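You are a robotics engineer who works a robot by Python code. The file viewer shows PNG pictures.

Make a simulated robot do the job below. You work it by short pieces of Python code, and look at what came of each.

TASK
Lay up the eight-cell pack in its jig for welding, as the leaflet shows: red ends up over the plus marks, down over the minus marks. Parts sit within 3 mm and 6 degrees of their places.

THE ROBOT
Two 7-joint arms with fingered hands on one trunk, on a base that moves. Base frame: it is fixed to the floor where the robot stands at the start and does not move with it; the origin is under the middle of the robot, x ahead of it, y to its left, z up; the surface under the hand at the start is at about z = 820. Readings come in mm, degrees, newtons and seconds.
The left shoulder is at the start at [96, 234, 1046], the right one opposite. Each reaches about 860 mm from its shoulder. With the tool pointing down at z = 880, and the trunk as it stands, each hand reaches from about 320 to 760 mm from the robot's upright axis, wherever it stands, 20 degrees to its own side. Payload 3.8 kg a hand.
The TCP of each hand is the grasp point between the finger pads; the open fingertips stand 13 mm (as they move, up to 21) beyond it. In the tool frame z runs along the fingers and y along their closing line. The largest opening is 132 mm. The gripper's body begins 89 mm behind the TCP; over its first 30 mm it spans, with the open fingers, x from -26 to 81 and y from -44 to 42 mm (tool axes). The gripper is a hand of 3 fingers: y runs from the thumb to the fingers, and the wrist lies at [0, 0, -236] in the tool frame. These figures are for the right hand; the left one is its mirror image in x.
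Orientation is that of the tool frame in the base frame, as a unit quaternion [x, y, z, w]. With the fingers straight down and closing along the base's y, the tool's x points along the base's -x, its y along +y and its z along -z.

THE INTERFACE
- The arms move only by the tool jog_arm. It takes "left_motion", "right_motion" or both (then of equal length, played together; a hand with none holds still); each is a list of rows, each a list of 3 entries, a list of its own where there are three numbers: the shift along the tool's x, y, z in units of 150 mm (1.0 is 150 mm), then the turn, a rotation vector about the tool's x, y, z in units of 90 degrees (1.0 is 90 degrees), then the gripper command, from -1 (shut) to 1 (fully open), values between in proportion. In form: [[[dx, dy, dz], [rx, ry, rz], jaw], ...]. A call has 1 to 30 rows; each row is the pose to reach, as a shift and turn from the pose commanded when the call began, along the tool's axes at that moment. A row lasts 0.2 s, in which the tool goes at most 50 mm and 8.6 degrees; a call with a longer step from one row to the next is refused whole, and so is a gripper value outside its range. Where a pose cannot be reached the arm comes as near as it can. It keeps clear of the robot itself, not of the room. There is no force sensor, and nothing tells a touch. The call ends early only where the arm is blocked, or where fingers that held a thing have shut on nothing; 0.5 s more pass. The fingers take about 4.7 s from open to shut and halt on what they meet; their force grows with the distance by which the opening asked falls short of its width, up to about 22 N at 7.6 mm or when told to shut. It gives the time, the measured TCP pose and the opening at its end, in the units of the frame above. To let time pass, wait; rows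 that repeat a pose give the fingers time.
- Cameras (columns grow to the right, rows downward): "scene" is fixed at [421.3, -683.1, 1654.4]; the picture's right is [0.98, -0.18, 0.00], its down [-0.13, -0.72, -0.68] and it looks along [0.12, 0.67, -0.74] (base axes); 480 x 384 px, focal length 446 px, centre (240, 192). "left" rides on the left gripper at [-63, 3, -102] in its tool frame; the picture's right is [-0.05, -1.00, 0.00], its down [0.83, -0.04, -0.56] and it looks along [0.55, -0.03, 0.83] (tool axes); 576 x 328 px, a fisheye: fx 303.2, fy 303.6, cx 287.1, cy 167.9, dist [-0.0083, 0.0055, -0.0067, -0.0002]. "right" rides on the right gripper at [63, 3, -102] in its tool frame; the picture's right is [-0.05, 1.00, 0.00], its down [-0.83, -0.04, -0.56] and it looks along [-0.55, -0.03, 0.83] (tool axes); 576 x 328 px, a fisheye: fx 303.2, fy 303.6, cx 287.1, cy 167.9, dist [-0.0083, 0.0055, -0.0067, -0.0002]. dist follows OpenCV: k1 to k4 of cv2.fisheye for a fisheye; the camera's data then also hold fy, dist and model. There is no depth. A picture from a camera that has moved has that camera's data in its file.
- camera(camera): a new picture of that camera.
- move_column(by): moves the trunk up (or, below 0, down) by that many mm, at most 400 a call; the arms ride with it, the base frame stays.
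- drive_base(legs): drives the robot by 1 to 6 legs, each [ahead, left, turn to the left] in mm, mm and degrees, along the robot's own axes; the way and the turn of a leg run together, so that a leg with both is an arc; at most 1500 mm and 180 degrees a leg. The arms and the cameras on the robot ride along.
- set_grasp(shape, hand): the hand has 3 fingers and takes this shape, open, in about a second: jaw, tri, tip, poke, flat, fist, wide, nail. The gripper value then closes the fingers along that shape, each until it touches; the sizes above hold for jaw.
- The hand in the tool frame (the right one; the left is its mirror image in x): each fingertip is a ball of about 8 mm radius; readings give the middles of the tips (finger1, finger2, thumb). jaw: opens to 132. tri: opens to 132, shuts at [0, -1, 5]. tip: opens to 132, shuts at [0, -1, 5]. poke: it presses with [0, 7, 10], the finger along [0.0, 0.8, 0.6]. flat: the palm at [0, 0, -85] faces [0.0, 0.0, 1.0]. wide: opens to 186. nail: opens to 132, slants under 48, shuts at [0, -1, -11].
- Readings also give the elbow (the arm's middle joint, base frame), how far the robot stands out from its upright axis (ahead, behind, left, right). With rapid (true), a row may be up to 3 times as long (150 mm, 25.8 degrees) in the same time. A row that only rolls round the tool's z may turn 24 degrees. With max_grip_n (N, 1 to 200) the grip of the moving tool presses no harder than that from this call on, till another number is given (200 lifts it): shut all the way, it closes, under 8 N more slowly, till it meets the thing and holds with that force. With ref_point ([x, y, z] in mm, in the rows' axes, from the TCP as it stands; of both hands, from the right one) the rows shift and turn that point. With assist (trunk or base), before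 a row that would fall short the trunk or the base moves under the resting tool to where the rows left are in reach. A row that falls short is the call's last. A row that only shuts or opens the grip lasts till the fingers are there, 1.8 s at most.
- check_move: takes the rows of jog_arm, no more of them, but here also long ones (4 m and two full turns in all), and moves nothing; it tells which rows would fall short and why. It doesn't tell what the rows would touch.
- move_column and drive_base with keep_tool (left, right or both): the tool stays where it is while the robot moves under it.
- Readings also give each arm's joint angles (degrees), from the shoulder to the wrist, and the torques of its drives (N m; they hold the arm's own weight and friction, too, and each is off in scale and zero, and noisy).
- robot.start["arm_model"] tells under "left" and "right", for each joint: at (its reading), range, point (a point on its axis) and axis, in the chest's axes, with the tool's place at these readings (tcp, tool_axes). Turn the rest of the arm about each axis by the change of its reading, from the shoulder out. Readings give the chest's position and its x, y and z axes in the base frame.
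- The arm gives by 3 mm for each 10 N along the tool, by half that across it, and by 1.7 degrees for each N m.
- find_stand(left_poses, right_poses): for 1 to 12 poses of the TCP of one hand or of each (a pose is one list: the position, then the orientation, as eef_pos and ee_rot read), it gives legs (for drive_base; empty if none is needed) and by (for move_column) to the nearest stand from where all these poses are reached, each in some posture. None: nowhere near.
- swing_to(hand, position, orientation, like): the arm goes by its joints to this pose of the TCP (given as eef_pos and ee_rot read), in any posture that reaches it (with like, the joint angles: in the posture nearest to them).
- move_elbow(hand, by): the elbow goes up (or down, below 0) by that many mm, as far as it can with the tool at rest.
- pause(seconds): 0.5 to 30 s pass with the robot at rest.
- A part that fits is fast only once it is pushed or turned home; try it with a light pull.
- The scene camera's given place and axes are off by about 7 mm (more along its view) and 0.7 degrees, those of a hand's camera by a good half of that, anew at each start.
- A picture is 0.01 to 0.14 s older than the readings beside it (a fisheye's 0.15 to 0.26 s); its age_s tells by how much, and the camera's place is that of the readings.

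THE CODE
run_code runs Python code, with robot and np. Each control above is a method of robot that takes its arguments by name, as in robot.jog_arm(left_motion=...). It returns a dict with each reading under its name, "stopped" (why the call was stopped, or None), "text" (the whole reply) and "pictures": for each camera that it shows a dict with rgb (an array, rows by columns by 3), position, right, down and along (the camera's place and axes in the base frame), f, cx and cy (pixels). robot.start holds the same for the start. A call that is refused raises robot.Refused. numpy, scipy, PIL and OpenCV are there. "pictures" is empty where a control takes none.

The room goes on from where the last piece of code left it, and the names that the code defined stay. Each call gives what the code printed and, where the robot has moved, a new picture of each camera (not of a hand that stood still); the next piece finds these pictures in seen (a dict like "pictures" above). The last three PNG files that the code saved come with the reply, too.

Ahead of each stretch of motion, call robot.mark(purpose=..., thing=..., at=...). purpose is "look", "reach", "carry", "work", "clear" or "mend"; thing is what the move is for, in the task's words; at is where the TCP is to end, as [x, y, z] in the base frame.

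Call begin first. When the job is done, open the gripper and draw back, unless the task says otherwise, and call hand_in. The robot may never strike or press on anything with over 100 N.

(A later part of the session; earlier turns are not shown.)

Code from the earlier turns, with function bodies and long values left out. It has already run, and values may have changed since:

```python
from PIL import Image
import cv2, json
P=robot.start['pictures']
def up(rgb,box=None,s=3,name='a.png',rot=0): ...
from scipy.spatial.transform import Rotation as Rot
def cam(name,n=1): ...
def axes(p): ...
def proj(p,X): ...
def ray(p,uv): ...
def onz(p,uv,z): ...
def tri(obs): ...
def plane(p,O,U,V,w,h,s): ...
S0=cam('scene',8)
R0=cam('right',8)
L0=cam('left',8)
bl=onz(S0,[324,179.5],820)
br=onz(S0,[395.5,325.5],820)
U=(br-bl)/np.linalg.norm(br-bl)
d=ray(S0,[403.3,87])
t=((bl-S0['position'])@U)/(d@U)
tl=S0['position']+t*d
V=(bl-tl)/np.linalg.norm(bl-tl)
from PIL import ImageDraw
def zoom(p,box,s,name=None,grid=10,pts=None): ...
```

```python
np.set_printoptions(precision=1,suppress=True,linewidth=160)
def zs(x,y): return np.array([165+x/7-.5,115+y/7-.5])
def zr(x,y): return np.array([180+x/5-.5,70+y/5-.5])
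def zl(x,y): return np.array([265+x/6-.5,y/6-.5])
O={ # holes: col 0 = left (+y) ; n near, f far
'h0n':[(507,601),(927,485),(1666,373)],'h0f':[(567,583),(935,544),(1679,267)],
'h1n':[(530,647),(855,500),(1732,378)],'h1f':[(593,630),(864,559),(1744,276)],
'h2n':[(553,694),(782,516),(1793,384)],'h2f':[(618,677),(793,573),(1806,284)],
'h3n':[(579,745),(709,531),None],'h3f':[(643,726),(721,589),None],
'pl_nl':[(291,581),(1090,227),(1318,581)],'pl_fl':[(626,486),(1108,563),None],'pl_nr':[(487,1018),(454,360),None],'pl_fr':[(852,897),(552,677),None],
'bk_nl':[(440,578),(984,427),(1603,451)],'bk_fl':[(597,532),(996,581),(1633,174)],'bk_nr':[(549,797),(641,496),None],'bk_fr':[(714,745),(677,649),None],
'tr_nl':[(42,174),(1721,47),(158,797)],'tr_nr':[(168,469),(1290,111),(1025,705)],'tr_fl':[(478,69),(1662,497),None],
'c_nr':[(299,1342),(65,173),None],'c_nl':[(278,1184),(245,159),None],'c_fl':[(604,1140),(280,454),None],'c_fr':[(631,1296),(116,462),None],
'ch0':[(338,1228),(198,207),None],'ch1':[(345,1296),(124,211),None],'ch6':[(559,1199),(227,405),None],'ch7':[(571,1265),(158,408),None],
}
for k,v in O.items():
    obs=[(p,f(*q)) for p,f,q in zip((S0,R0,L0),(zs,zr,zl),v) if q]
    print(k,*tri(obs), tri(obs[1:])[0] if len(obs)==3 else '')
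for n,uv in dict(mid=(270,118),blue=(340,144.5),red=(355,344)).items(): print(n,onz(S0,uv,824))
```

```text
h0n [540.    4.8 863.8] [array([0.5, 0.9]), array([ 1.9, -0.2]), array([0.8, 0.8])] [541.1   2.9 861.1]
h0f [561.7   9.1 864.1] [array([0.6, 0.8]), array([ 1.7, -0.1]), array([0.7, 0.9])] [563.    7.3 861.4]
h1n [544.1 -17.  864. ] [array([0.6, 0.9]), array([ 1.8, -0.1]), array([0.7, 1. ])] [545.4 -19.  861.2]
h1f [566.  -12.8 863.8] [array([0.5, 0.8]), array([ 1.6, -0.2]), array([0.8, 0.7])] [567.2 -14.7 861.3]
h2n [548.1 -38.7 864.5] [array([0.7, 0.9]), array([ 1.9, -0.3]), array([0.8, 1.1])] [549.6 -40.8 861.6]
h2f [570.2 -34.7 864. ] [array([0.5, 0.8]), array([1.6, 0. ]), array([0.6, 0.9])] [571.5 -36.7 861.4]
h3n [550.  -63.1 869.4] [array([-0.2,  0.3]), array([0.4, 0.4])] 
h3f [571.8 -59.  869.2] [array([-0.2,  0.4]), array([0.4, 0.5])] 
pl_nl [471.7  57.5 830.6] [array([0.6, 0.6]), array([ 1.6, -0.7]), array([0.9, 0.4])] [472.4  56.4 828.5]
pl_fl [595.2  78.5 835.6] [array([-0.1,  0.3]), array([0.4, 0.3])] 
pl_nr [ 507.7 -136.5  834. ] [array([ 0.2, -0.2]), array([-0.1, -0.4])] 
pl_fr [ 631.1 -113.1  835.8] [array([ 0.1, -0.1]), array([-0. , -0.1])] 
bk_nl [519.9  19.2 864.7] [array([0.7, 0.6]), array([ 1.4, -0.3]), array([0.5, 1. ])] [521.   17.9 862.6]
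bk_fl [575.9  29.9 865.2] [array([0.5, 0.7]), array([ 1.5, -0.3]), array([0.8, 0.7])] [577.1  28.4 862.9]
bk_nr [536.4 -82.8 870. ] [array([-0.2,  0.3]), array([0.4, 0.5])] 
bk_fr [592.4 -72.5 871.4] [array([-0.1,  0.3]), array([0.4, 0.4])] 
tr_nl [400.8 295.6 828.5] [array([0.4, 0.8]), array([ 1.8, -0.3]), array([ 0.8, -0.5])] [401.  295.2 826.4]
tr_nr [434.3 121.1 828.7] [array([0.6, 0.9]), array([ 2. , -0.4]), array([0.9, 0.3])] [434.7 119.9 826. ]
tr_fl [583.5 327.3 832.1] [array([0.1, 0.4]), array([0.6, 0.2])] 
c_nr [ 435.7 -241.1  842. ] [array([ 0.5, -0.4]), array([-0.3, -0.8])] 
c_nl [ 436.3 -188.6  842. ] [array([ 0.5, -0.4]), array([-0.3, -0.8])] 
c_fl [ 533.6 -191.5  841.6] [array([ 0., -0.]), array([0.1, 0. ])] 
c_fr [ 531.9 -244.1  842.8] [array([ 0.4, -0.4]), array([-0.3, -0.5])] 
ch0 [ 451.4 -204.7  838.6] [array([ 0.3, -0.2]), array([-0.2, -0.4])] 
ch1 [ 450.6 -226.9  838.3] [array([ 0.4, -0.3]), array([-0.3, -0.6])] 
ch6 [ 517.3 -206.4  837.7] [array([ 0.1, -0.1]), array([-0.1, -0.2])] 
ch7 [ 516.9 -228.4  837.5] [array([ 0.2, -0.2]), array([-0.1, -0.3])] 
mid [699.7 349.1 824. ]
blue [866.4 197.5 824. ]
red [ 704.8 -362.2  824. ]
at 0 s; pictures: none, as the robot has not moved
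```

```python
from scipy.optimize import least_squares
from scipy.spatial.transform import Slerp
# bundle adjust of the three start views
def adj(p,d):
    q=dict(p);R=Rot.from_rotvec(np.radians(d[3:])).as_matrix()
    q['position']=p['position']+d[:3]
    u,_,vt=np.linalg.svd(axes(p));A=(u@vt)@R.T
    q['right'],q['down'],q['along']=A
    return q
keys=list(O)
X0=np.array([tri([(p,f(*q)) for p,f,q in zip((S0,R0,L0),(zs,zr,zl),O[k]) if q])[0] for k in keys])
def res(x):
    cs=[adj(p,x[6*i:6*i+6]) for i,p in enumerate((S0,R0,L0))];X=x[18:].reshape(-1,3);r=[]
    for k,Xk in zip(keys,X):
        for c,f,q in zip(cs,(zs,zr,zl),O[k]):
            if q: r+=list((proj(c,Xk)-f(*q))/(0.2 if 'h' in k else 0.4))
    r+=list(x[:18]/np.array([5,5,5,.45,.45,.45]+[2.5,2.5,2.5,.25,.25,.25]*2))
    for g in (('h','bk'),('pl',),('tr',),('c_',)):
        z=np.array([Xk[2] for k,Xk in zip(keys,X) if k.startswith(g)]);r+=list((z-z.mean())/0.1)
    return np.array(r)
s=least_squares(res,np.r_[np.zeros(18),X0.ravel()]);print(s.cost,np.round(s.x[:18],2).tolist())
for k,Xk in zip(keys,s.x[18:].reshape(-1,3)):print(k,Xk)
S0a,R0a,L0a=[adj(p,s.x[6*i:6*i+6]) for i,p in enumerate((S0,R0,L0))]
# red band centres
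for q in [((223,152),(1669,254),(257,462)),((148,244),(1589,149),(508,668)),((179,314),(1488,166),(730,649)),((323,352),None,(937,406)),((348,123),(1650,375),(219,167)),((451,320),None,(939,124))]:
    print(tri([(p,f(*u)) for p,f,u in zip((S0a,R0a,L0a),(zs,zr,zl),q) if u]))
st=robot.start
def pose(h,r=None):
    r=r or st
    return np.array(r[h+'_eef_pos'],float),Rot.from_quat(r[h+'_ee_rot'])
def Rz(a): return Rot.from_euler('z',a,degrees=True)
DOWN=Rot.from_quat([0,1,0,0])
def ori(yaw,pitch,roll=0): # pitch 0 = down, 90 = pointing along yaw
    return Rz(yaw)*Rot.from_euler('y',-pitch,degrees=True)*DOWN*Rz(roll)
def row(p0,R0_,p,R,g): return [list(map(float,R0_.inv().apply(np.asarray(p,float)-p0)/150)),list(map(float,(R0_.inv()*R).as_rotvec(degrees=True)/90)),float(g)]
def chk(h,poses):
    p0,Rc=pose(h)
    return robot.check_move(**{h+'_motion':[row(p0,Rc,p,R,0) for p,R in poses]})
for b in (0,10,20):
  for yaw in (10,-15,-90):
    r=chk('left',[([490,155,900],ori(10.6,-b)),([490,155,845],ori(10.6,-b)),([490,155,920],ori(10.6,-b)),([570,-36,940],ori(yaw,90-b)),([570,-36,885],ori(yaw,90-b))]);print(b,yaw,r['text'])
```

```text
23.96874105291977 [4.1, -3.93, -5.04, 0.11, -0.05, 0.28, -0.87, 1.61, 2.42, -0.06, 0.23, -0.02, -0.15, -0.63, -1.16, -0.15, -0.04, -0.13]
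h0n [539.9   4.  862.6]
h0f [561.7   8.4 862.6]
h1n [544.1 -17.8 862.6]
h1f [565.9 -13.6 862.6]
h2n [548.3 -39.7 862.6]
h2f [570.2 -35.6 862.6]
h3n [552.7 -61.7 862.6]
h3f [574.6 -57.7 862.6]
pl_nl [471.4  57.  829. ]
pl_fl [597.6  81.9 829. ]
pl_nr [ 509.5 -136.4  829. ]
pl_fr [ 634.7 -112.2  829. ]
bk_nl [519.9  18.6 862.6]
bk_fl [576.   28.9 862.6]
bk_nr [539.2 -81.6 862.6]
bk_fr [596.7 -70.7 862.6]
tr_nl [400.1 295.4 827. ]
tr_nr [433.8 120.6 827. ]
tr_fl [584.4 331.9 827. ]
c_nr [ 437.3 -242.7  835.9]
c_nl [ 437.8 -189.3  835.9]
c_fl [ 535.9 -192.2  835.9]
c_fr [ 534.8 -245.5  835.9]
ch0 [ 453.2 -205.8  831.8]
ch1 [ 452.4 -228.3  831.8]
ch6 [ 519.6 -207.3  831.6]
ch7 [ 519.2 -229.7  831.7]
(array([472.4, 282.2, 839.1]), [array([-0.1, -0.2]), array([ 0.2, -0.6]), array([ 0.7, -1. ])])
(array([437. , 233.5, 837.9]), [array([-0.3, -0.1]), array([ 0.2, -0.2]), array([ 0.6, -1.2])])
(array([444.7, 191.9, 838. ]), [array([-0.4, -0.2]), array([ 0.1, -0.3]), array([ 0.6, -1.3])])
(array([495.8, 161. , 838.2]), [array([-0.5, -0. ]), array([ 0.3, -1.1])])
(array([522.9, 292.3, 837.5]), [array([-0.5,  0. ]), array([0.1, 0.1]), array([ 0.3, -1.2])])
(array([546.2, 170.1, 837.8]), [array([-0.3,  0. ]), array([ 0.2, -0.8])])
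0 10 every row is in reach
left fingertips at the last pose, as now bent (base frame): [[561.0, 37.0, 898.0], [561.0, 37.0, 874.0], [586.0, -110.0, 886.0]]
0 -15 every row is in reach
left fingertips at the last pose, as now bent (base frame): [[593.0, 34.0, 898.0], [593.0, 34.0, 874.0], [554.0, -110.0, 886.0]]
0 -90 every row is in reach
left fingertips at the last pose, as now bent (base frame): [[643.0, -42.0, 898.0], [643.0, -42.0, 874.0], [494.0, -41.0, 886.0]]
10 10 left hand would fall short: row 4, 5 (row 4: the arm would meet the other arm; short by 88.0 mm and 38.0 degrees; another posture of the arm reaches the last pose; with assist the robot looks for a place from which the rows are in reach)
left fingertips at the last pose, as now bent (base frame): [[563.0, 38.0, 897.0], [559.0, 37.0, 873.0], [586.0, -110.0, 885.0]]
10 -15 every row is in reach
left fingertips at the last pose, as now bent (base frame): [[595.0, 33.0, 897.0], [591.0, 34.0, 873.0], [554.0, -110.0, 885.0]]
10 -90 every row is in reach
left fingertips at the last pose, as now bent (base frame): [[643.0, -44.0, 897.0], [643.0, -39.0, 873.0], [494.0, -40.0, 885.0]]
20 10 left hand would fall short: row 4, 5 (row 4: the arm would meet the other arm; short by 76.0 mm and 33.0 degrees; another posture of the arm reaches the last pose; with assist the robot looks for a place from which the rows are in reach)
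left fingertips at the last pose, as now bent (base frame): [[565.0, 38.0, 896.0], [557.0, 36.0, 873.0], [586.0, -110.0, 885.0]]
20 -15 every row is in reach
left fingertips at the last pose, as now bent (base frame): [[597.0, 33.0, 896.0], [589.0, 35.0, 873.0], [553.0, -110.0, 885.0]]
20 -90 every row is in reach
left fingertips at the last pose, as now bent (base frame): [[643.0, -45.0, 896.0], [643.0, -37.0, 873.0], [494.0, -40.0, 885.0]]
at 0 s; pictures: scene
```

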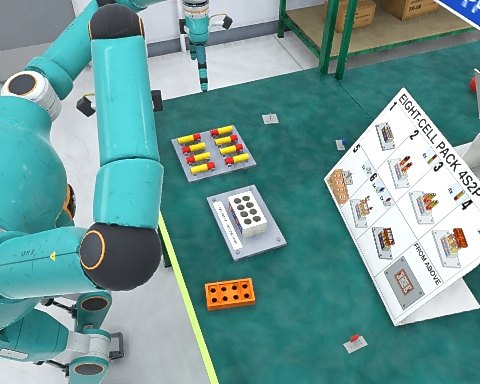

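```python
CMD={h:pose(h) for h in('left','right')};GW={'left':132,'right':132};LOG=[];PIC={}
def G(w): return float(np.clip(w/66-1,-1,1))
def plan(h,wps,v=40,w=7.5,blend=0.6,nmin=2):
    ps=[CMD[h][0]]+[np.asarray(p,float) for p,_ in wps];Rs=[CMD[h][1]]+[R for _,R in wps]
    T=np.r_[0,np.cumsum([max(np.linalg.norm(ps[i+1]-ps[i])/v,np.degrees((Rs[i].inv()*Rs[i+1]).magnitude())/w,1e-3) for i in range(len(wps))])]
    sl=Slerp(T,Rot.concatenate(Rs));n=max(nmin,int(np.ceil(T[-1]+1.2)))
    sp=np.ones(n)
    if n>2: sp[0]=.5;sp[-1]=.4
    ts=np.minimum(np.cumsum(sp)/sp.sum()*T[-1],T[-1]);ps=np.array(ps)
    return [(np.array([np.interp(t,T,ps[:,k]) for k in range(3)]),sl(t)) for t in ts]
def show(r,h):
    p,R=pose(h,r);print(h,'t',r['t'],'stop',r['stopped'],'pos',p,'err',p-CMD[h][0],np.round((R*CMD[h][1].inv()).as_rotvec(degrees=True),2).tolist(),'grip',r[h+'_grip_width'],r[h+'_fingertips'],'q',r[h+'_joint angles'],'elb',r[h+'_elbow'],'chest',r['chest position'])
def play(paths,grips=None,check=True,**kw):
    global st
    grips=grips or {};a={}
    for h,path in paths.items():
        g=grips.get(h);g=GW[h] if g is None else g
        gs=[g]*len(path) if np.isscalar(g) else list(g)
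        a[h+'_motion']=[row(*CMD[h],p,R,G(x)) for (p,R),x in zip(path,gs)];grips[h]=gs[-1]
    if check:
        c=robot.check_move(**a)['text']
        if 'every row is in reach' not in c or 'fall short' in c: raise RuntimeError(c)
    st=robot.jog_arm(**a,**kw)
    for h,path in paths.items():
        CMD[h]=path[-1];GW[h]=grips[h];show(st,h);LOG.append((h,CMD[h],pose(h,st),st[h+'_joint angles']))
    if st['stopped']: print(st['text']);raise RuntimeError('stopped')
    return st
def go(h,wps,g=None,v=40,w=7.5,nmin=2,**kw): return play({h:plan(h,wps,v,w,nmin=nmin)},{h:g},**kw)
def snap(key,h='left',n=4):
    p=cam(h,n)
    if h!='scene': p['tcp']=pose(h,st);p['cmd']=CMD[h];p['tips']=np.array(st[h+'_fingertips']);p['q']=st[h+'_joint angles']
    p['h']=h;PIC[key]=p;return p
for k,p,h in(('L0',L0,'left'),('R0',R0,'right')): p['tcp']=pose(h);p['cmd']=CMD[h];p['h']=h;p['tips']=np.array(st[h+'_fingertips']);PIC[k]=p
S0['h']='scene';PIC['S0']=S0
RP=ori(11,-8)
robot.mark(purpose='reach',thing='first cell (red end up)',at=[490,160,843])
go('left',[([490,160,925],RP)],g=28,nmin=15)
p=snap('L1');s1=snap('S1','scene')
zoom(p,(0,0,576,328),3,'a.png',20);zoom(s1,(160,20,280,190),7,'b.png')
print(st['text'])
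```

```text
left t 3.5 stop None pos [490.1 159.1 926.1] err [ 0.1 -0.9  1.1] [0.19, 0.08, 0.03] grip 27.5 [[-12.4, 22.4, 5.1], [12.3, 21.9, 5.0], [0.3, -23.4, 4.4]] q [123.4, 66.8, -73.5, 99.4, -68.4, 98.6, -16.5] elb [356.4, 408.7, 1124.3] chest [49.2, -0.5, 1039.1]
t: 3.5
left_eef_pos: [490.1, 159.1, 926.1]
left_ee_rot: [-0.096, 0.993, -0.005, -0.07]
left_grip_width: 27.5
left_shape: jaw
left_fingertips: [[-12.4, 22.4, 5.1], [12.3, 21.9, 5.0], [0.3, -23.4, 4.4]]
left_joint angles: [123.4, 66.8, -73.5, 99.4, -68.4, 98.6, -16.5]
left_joint torques: [11.84, 3.6, 8.21, -0.18, -0.07, 0.13, -0.25]
left_elbow: [356.4, 408.7, 1124.3]
right_eef_pos: [357.8, -103.8, 1125.5]
right_ee_rot: [0.0, 1.0, -0.001, 0.0]
right_grip_width: 132.0
right_shape: jaw
right_fingertips: [[12.4, 74.2, 5.4], [-11.8, 74.1, 4.4], [-0.3, -75.1, 4.1]]
right_joint angles: [144.9, 61.1, -56.3, 104.9, 130.5, -115.2, 0.9]
right_joint torques: [9.46, 1.86, 3.49, -3.33, 0.12, 0.02, 0.01]
right_elbow: [338.5, -364.9, 1216.9]
left joints allow a turn about the tool's z of: [160.0, -210.0]
trunk travel left (down, up): [-339.0, 142.0]
robot x, y, heading: [0.7, -2.0, -0.3]
stands out: [593.0, 280.0, 476.0, 436.0]
chest position: [49.2, -0.5, 1039.1]
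chest axes: [[0.8667, 0.0, -0.4988], [0.0, 1.0, 0.0], [0.4988, 0.0, 0.8667]]
at 3 s; pictures: scene, left, a.png, b.png
```

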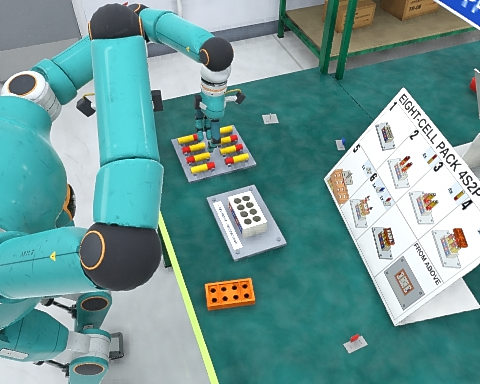

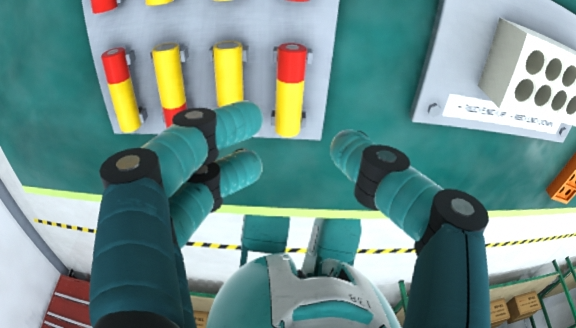

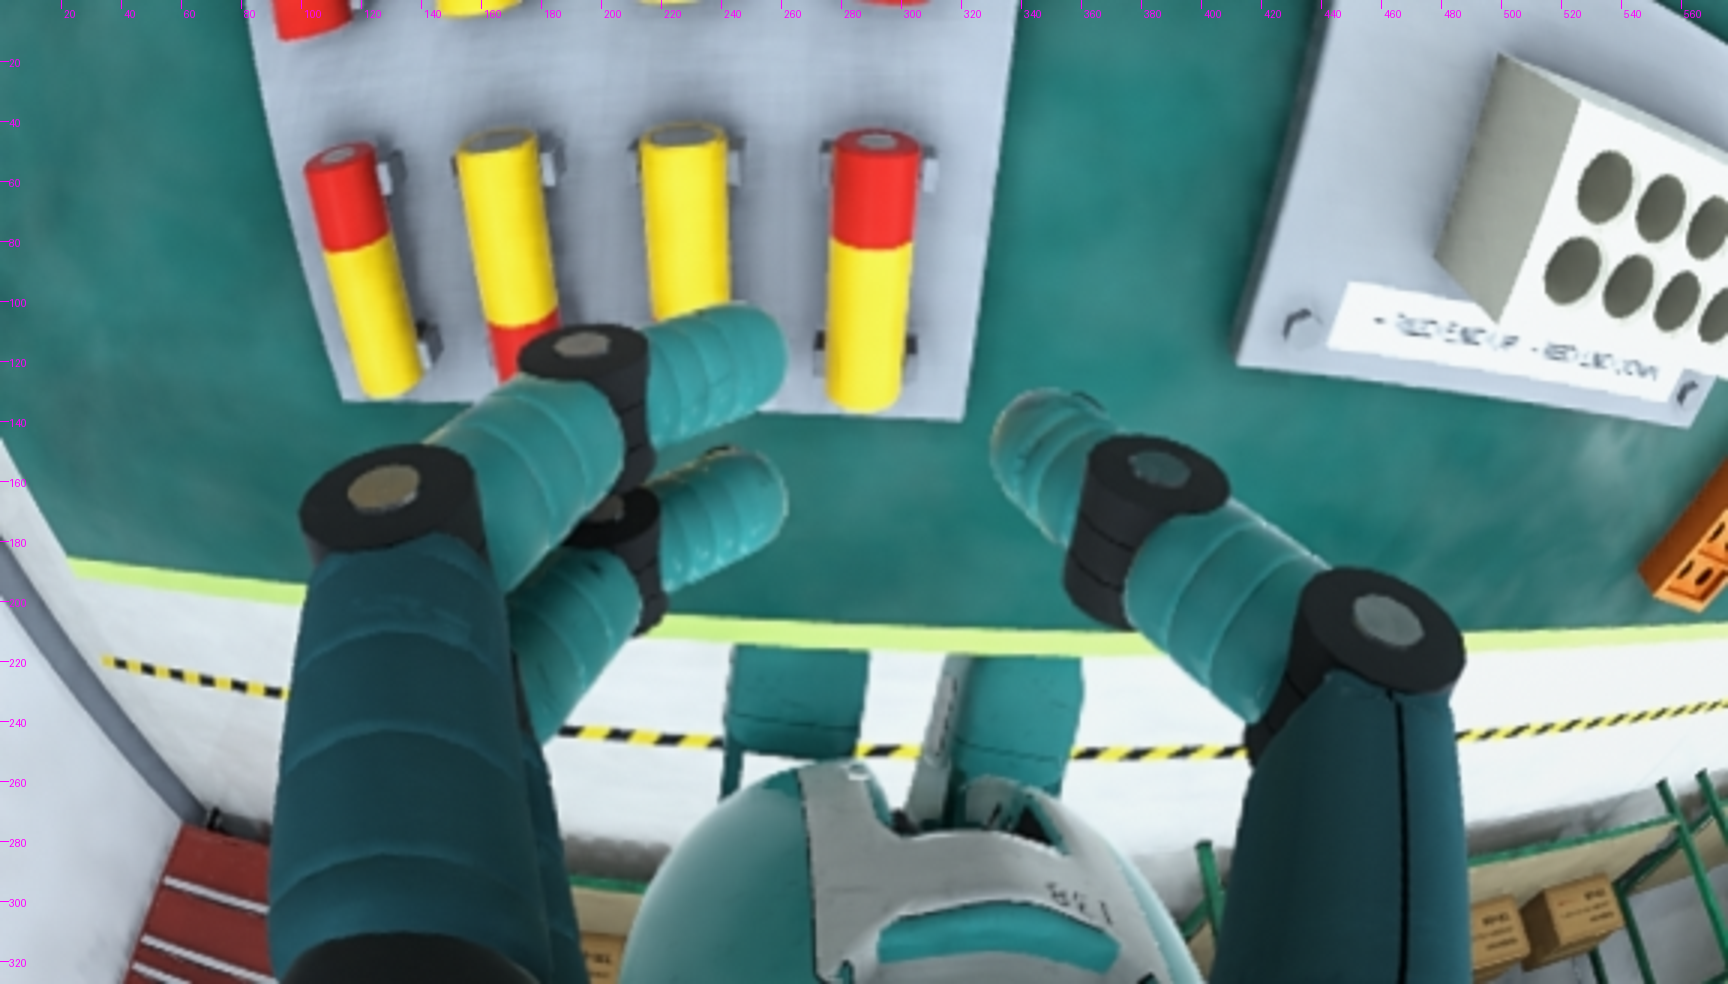

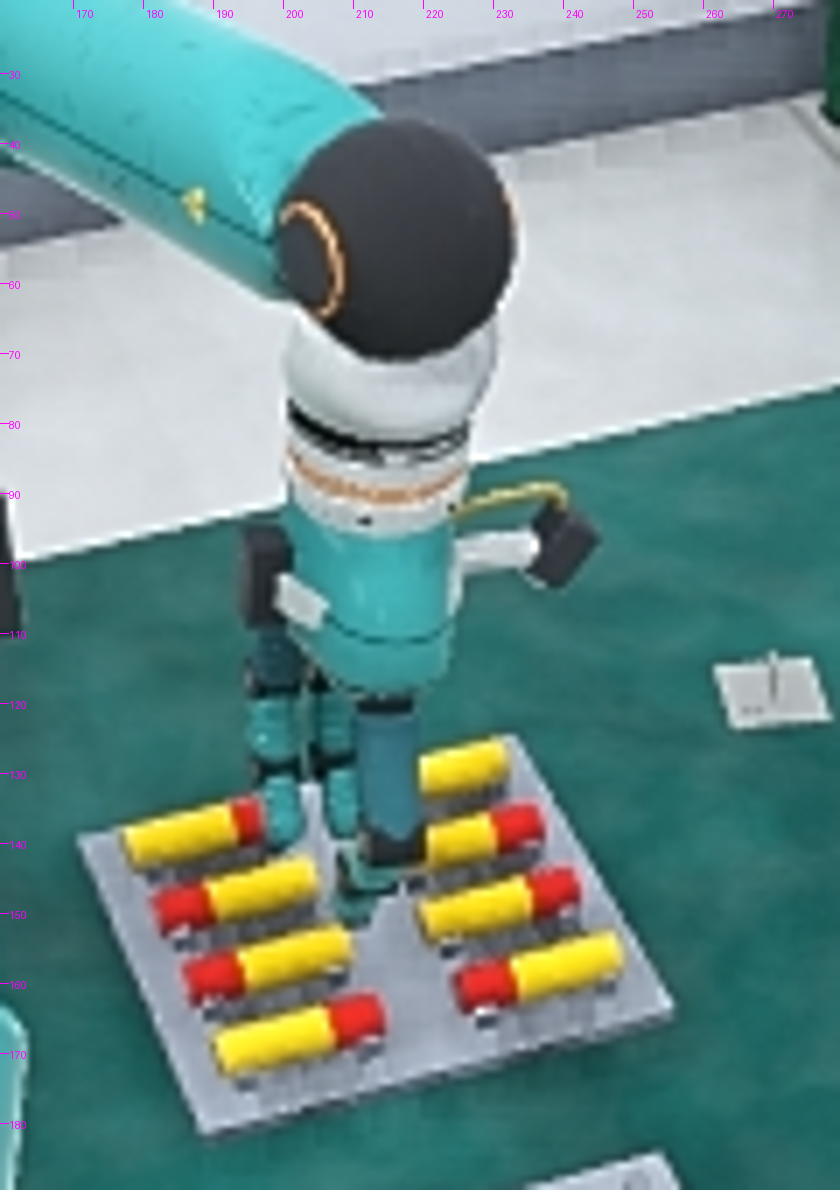

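```python
def toolcam(p):
    t,R=p['tcp'];q=dict(p);q['position']=R.inv().apply(p['position']-t)
    for k in('right','down','along'):q[k]=R.inv().apply(p[k])
    return q
def onx(p,uv,x,k=0):
    d=ray(p,uv);return p['position']+d*(x-p['position'][k])/d[k]
for k in('L0','L1'):
    q=toolcam(PIC[k]);print(q['position'],np.round(axes(q),4).tolist())
q=toolcam(PIC['L1'])
for n,uv,x in[('f dist',(582,345),-21),('f mid',(384,486),-22),('t dist',(1159,469),-9),('t mid',(1389,619),-10),('f1 tip',(735,355),-12),('f2 tip',(740,497),12),('t tip',(1043,440),0)]:
    print(n,onx(q,np.array(uv)/3-.5,x))
def sph(p,c,r,n=48):
    d=np.asarray(c,float)-p['position'];L=np.linalg.norm(d);d/=L
    u=np.asarray(p['right'])-d*(d@p['right']);u/=np.linalg.norm(u);v=np.cross(d,u);a=np.linspace(0,2*np.pi,n,endpoint=False) if np.isscalar(n) else np.radians(n)
    return c-d*r*r/L+r*np.sqrt(1-r*r/L/L)*(np.cos(a)[:,None]*u+np.sin(a)[:,None]*v)
pts=np.concatenate([proj(q,sph(q,c,8)) for c in q['tips']])
zoom(PIC['L1'],(190,30,390,200),8,'a.png',10,pts)
zoom(PIC['L1'],(400,0,576,150),8,'b.png',10)
```

```text
[ -62.2    4.1 -102.5] [[-0.0521, -0.9987, -0.0011], [0.8316, -0.0427, -0.5537], [0.553, -0.0298, 0.8327]]
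[ -63.7    5.  -101.8] [[-0.0506, -0.9987, 0.0005], [0.8307, -0.0424, -0.5552], [0.5545, -0.0277, 0.8317]]
f dist [-21.   35.9  -6.4]
f mid [-22.   46.  -39.4]
t dist [ -9.  -34.5  -8.9]
t mid [-10.  -53.1 -38.6]
f1 tip [-12.   20.   11.3]
f2 tip [12.  19.8 12.6]
t tip [  0.  -24.7  13. ]
at 3 s; pictures: a.png, b.png
```

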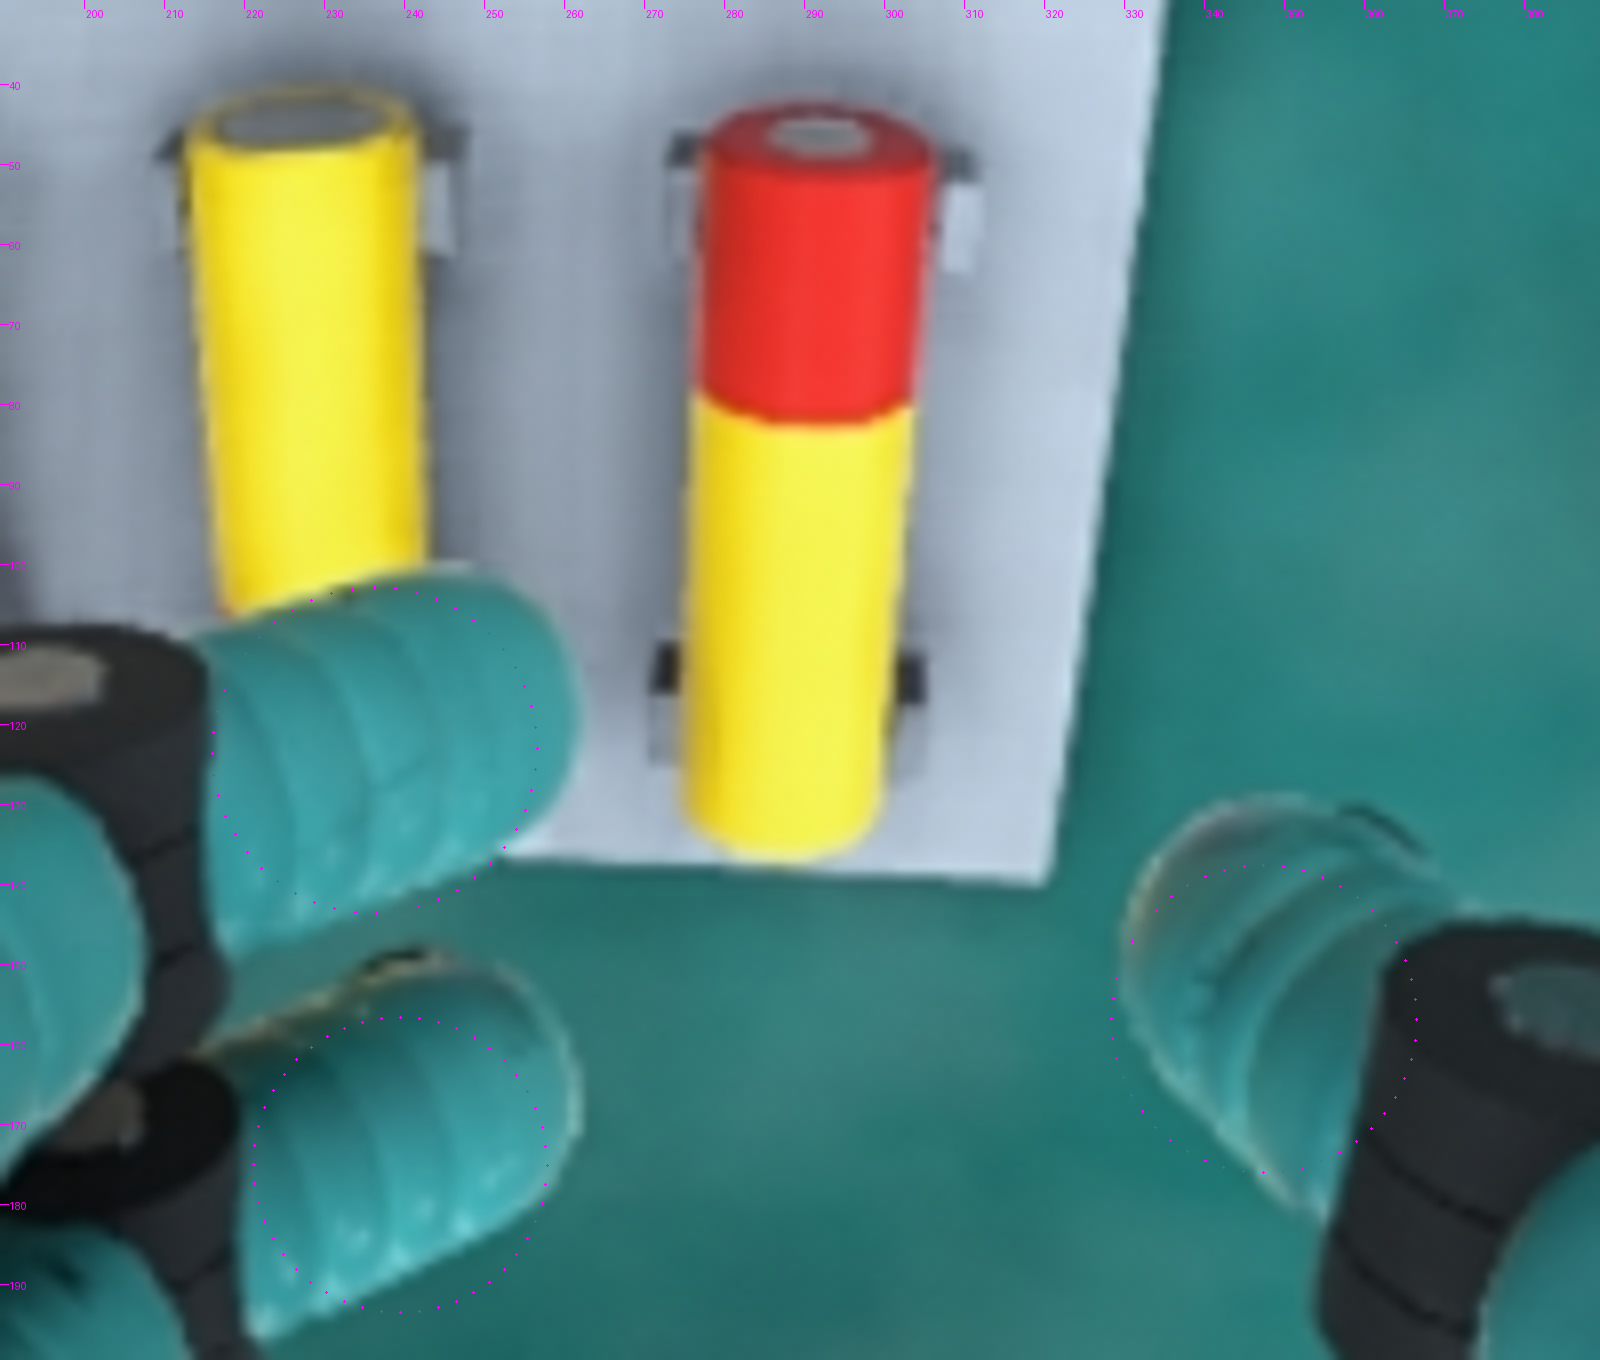

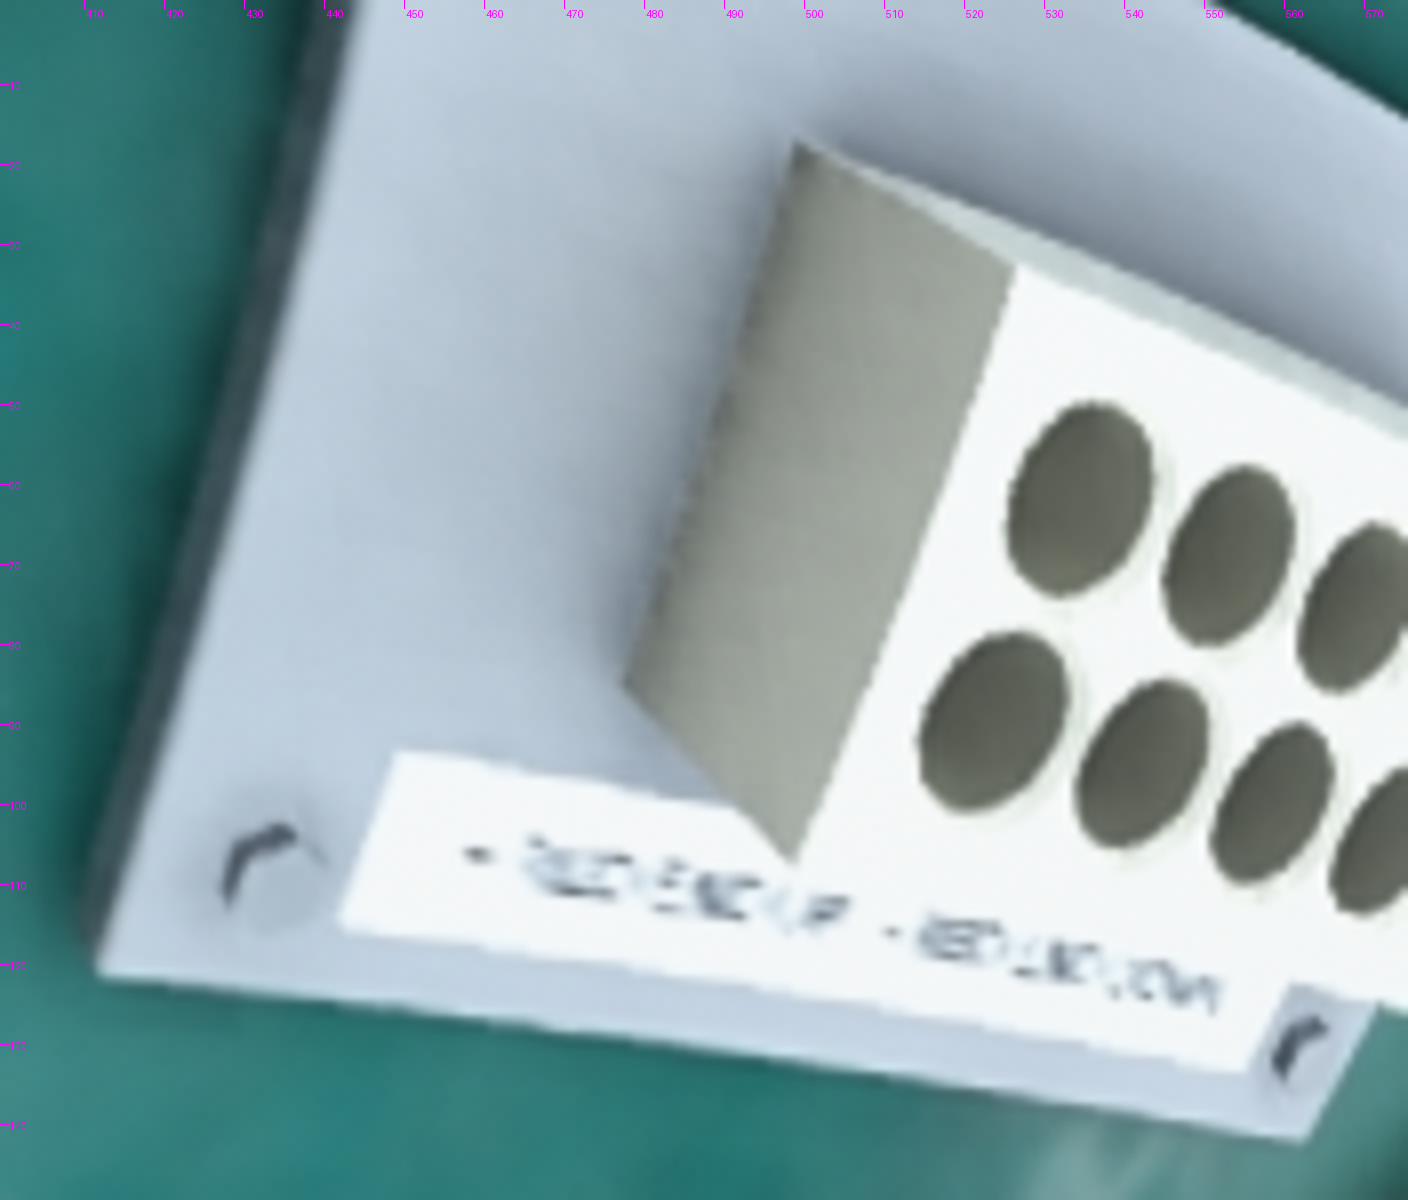

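```python
from scipy.ndimage import map_coordinates,gaussian_filter1d
np.set_printoptions(precision=2,suppress=True,linewidth=160)
def orth(A):u,_,vt=np.linalg.svd(A);return u@vt
MA={'left':orth(np.array([[-0.0521,-0.9986,0],[0.8310,-0.0433,-0.5545],[0.5538,-0.0289,0.8322]]))}
MA['right']=MA['left']*np.array([[1,-1,1],[-1,1,1],[-1,1,1]]);MP={'left':np.array([-63,3.3,-102.]),'right':np.array([63,3.3,-102.])}
def tpose(p):
    R=orth(axes(p)).T@MA[p['h']];return p['position']-R@MP[p['h']],Rot.from_matrix(R)
for k in('L0','L1','R0'):
    t,R=tpose(PIC[k]);print(k,t,t-PIC[k]['cmd'][0],(R*PIC[k]['cmd'][1].inv()).as_rotvec(degrees=True),t-PIC[k]['tcp'][0])
M=dict(left=np.zeros(6),right=np.zeros(6),scene=np.array([4.1,-3.93,-5.04,.11,-.05,.28]),jig=np.array([557.2,-26.7,862.6,11.]),jd=np.array([22.2,9.5]),cd=np.array([9.1,65,22.]),cz=np.array([836.5]))
ux=lambda a:np.array([np.cos(np.radians(a)),np.sin(np.radians(a)),0]);Z=np.array([0,0,1.])
RED={(0,0):1,(0,1):-1,(0,2):-1,(0,3):1,(1,0):-1,(1,1):1,(1,2):1,(1,3):-1}
for (i,j) in RED: M['c%d%d'%(i,j)]=np.r_[(np.array([474.5,156,0])+ux(11)*95*i+ux(101)*41.8*(3-j))[:2],11.]
def cal(p,M_=None):
    m=M_ or M;d=m[p['h']]
    if p['h']=='scene':return adj(p,d)
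    if 'T' not in p:p['T']=tpose(p)
    R=p['T'][1];return adj(p,np.r_[R.apply(d[:3]),R.apply(d[3:])])
def hole(c,r,m=None):
    m=m or M;j=m['jig'];return j[:3]+(ux(j[3])*(r-.5)+ux(j[3]-90)*(c-1.5))*m['jd'][0]
def circ(c,r,a):a=np.radians(np.asarray(a,float));return c+r*np.stack([np.cos(a),np.sin(a),0*a],-1)
def cylb(p,c,u,r):
    w=p['position']-c;w=w-u*(w@u);L=np.linalg.norm(w);w/=L;return w,np.cross(u,w),np.arccos(min(r/L,1))
def side(p,c,u,r,ts,sg):
    w,v,a=cylb(p,c,u,r);return c+np.asarray(ts)[:,None]*u+r*(np.cos(a)*w+sg*np.sin(a)*v)
def ring(p,c,u,r,a):
    w,v,_=cylb(p,c,u,r);a=np.radians(np.asarray(a,float))[:,None];return c+r*(np.cos(a)*w+np.sin(a)*v)
CH=dict(rb=[1,0,-1],g=[0,1,0],y=[.3,.59,.11],r=[1,0,0],b=[0,0,1],rg=[1,-1,0],sat=[.5,.5,-1])
def edges(p,uv,ch,rng,pol=0):
    t=np.gradient(uv,axis=0);t/=np.linalg.norm(t,axis=1,keepdims=True)+1e-9;n=np.stack([t[:,1],-t[:,0]],1)
    s=np.arange(-rng-1,rng+1.01,.1);q=uv[:,None]+s[None,:,None]*n[:,None]
    if ch not in p:p[ch]=__import__('scipy.ndimage').ndimage.spline_filter(np.asarray(p['rgb'],float)@np.array(CH[ch]))
    I=map_coordinates(p[ch],[q[...,1],q[...,0]],order=3,prefilter=False,mode='mirror')
    g=gaussian_filter1d(I,6,axis=1,order=1,mode='nearest')*10;g=np.abs(g) if pol==0 else g*pol;k=g.argmax(1);d=s[k];gm=g.max(1)
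    H,W=p['rgb'].shape[:2];e=uv+d[:,None]*n
    ok=(gm>6)&(abs(d)<rng)&(e[:,0]>2)&(e[:,0]<W-3)&(e[:,1]>2)&(e[:,1]<H-3)
    return e,n,ok
def fit(feats,free,prior=None,rngs=(5,3,2),verbose=True):
    # feats: (picture key, fn(cam,model)->3D polyline, channel[,polarity])
    prior=prior or {};sizes=np.cumsum([0]+[len(M[k]) for k in free])
    def unp(x):
        m=dict(M);m.update({k:x[sizes[i]:sizes[i+1]] for i,k in enumerate(free)});return m
    ks={f[0] for f in feats}
    for rng in rngs:
        cs={k:cal(PIC[k]) for k in ks};E=[edges(PIC[f[0]],proj(cs[f[0]],f[1](cs[f[0]],M)),f[2],rng,*f[3:]) for f in feats]
        def res(x):
            m=unp(x);cs={k:cal(PIC[k],m) for k in ks}
            r=np.concatenate([((proj(cs[f[0]],f[1](cs[f[0]],m))-e)*n).sum(1)[ok] for f,(e,n,ok) in zip(feats,E) if ok.any()])
            res.r=r;r=np.sign(r)*.5*np.sqrt(np.log1p((r/.5)**2))
            return np.concatenate([r]+[(m[k]-np.array(a))/np.array(b) for k,(a,b) in prior.items() if k in free])
        s=least_squares(res,np.concatenate([M[k] for k in free]),max_nfev=12,ftol=1e-4);M.update(unp(s.x))
    res(s.x);sd=np.sqrt(np.diag(np.linalg.pinv(s.jac.T@s.jac)))
    if verbose:
        print('n',len(res.r),'med',np.round(np.median(abs(res.r)),2))
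        for i,k in enumerate(free):print(' ',k,M[k],'+-',sd[sizes[i]:sizes[i+1]])
def overlay(k,feats,box,s,name):
    c=cal(PIC[k]);return zoom(PIC[k],box,s,name,20,np.concatenate([proj(c,f[1](c,M)) for f in feats if f[0]==k]))
def f_holes(k,hs,a=np.arange(0,360,15)):return [(k,(lambda c,m,h=h:circ(hole(*h,m),m['jd'][1],a)),'y') for h in hs]
def lying(ij,m=None):
    m=m or M;c=m['c%d%d'%ij];return np.array([c[0],c[1],m['cz'][0]]),ux(c[2])
def f_cell(k,ij,t0=-30,t1=30,band=True,near=True,far=True):
    F=[(k,(lambda c,m,sg=sg:side(c,*lying(ij,m),m['cd'][0],np.linspace(t0,t1,12),sg)),'rb') for sg in(1,-1)]
    def end(c,m,sg):
        o,u=lying(ij,m);o=o+u*sg*m['cd'][1]/2;vis=(c['position']-o)@u*sg>0
        return ring(c,o,u,m['cd'][0],np.linspace(-50,50,7)+180*vis)
    def bd(c,m):
        o,u=lying(ij,m);return ring(c,o+u*RED[ij]*(m['cd'][1]/2-m['cd'][2]),u,m['cd'][0],np.linspace(-55,55,9))
    if band:F.append((k,bd,'y'))
    if near:F.append((k,lambda c,m:end(c,m,-1),'rb'))
    if far:F.append((k,lambda c,m:end(c,m,1),'rb'))
    return F
ALLH=[(c,r) for c in range(4) for r in range(2)]
PRI=dict(left=(np.zeros(6),[2.5]*3+[.3]*3),right=(np.zeros(6),[2.5]*3+[.3]*3),scene=(np.zeros(6),[5]*3+[.45]*3))
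FJ=f_holes('S0',ALLH)+f_holes('R0',ALLH)+f_holes('L0',ALLH[:6])+f_holes('L1',ALLH[:5])
FC=[]
for j in range(4):FC+=f_cell('L0',(0,j),far=False)+f_cell('L0',(1,j),-30,-4,band=j in(0,3),far=False)
FC+=f_cell('L1',(0,0))+f_cell('L1',(0,3))+f_cell('L1',(0,1),-8,30,near=False,far=False)+f_cell('L1',(0,2),-3,30,False,False,False)
for ij in[(0,0),(0,1),(1,0)]:FC+=f_cell('R0',ij,near=False)
for ij in RED:FC+=f_cell('S0',ij)
M['right']=np.array([.87,1.61,-2.42,.06,.23,.02]);M['left']=np.array([.15,-.63,1.16,.15,-.04,.13])
CK=['c%d%d'%ij for ij in RED]
fit(FJ+FC,['left','right','scene','jig','jd','cd','cz']+CK,PRI,(3,2,2))
overlay('L1',FJ+FC,(80,0,576,160),4,'a.png');overlay('L0',FJ+FC,(265,0,576,140),6,'b.png');overlay('R0',FJ+FC,(280,70,540,210),6,'c.png')
```

```text
L0 [ 495.21  306.17 1038.74] [-0.69  0.67  0.44] [-0.06 -0.06  0.  ] [-0.69  0.67  0.44]
L1 [490.32 161.04 925.87] [0.32 1.04 0.87] [ 0.2   0.13 -0.06] [ 0.22  1.94 -0.23]
R0 [ 356.37 -103.21 1126.61] [-1.43  0.59  1.21] [ 0.05 -0.1  -0.  ] [-1.43  0.59  1.21]
n 1578 med 0.12
  left [-1.47  0.37  0.56 -0.28  0.12  0.17] +- [1.44 1.72 1.8  0.1  0.19 0.15]
  right [ 1.78  0.97 -0.17 -0.04  0.27 -0.02] +- [1.9  1.83 1.86 0.18 0.21 0.17]
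  scene [ 1.46 -7.59  3.25 -0.15 -0.14  0.29] +- [3.58 3.13 4.04 0.18 0.24 0.17]
  jig [557.6  -26.08 858.7   10.87] +- [1.4  1.67 1.8  0.28]
  jd [22.39  9.1 ] +- [0.11 0.07]
  cd [ 8.88 63.26 20.82] +- [0.06 0.31 0.22]
  cz [833.4] +- [1.79]
  c00 [449.66 281.51  10.78] +- [1.56 1.77 0.47]
  c01 [457.77 240.29  10.8 ] +- [1.52 1.75 0.51]
  c02 [465.81 198.34  10.77] +- [1.52 1.75 0.58]
  c03 [473.49 157.9   11.04] +- [1.52 1.74 0.43]
  c10 [543.63 299.7   10.95] +- [1.51 1.75 0.97]
  c11 [551.17 258.25  11.08] +- [1.52 1.75 1.33]
  c12 [559.14 217.13  11.35] +- [1.49 1.75 1.38]
  c13 [567.52 175.97  11.1 ] +- [1.44 1.75 1.4 ]
at 3 s; pictures: a.png, b.png, c.png
```

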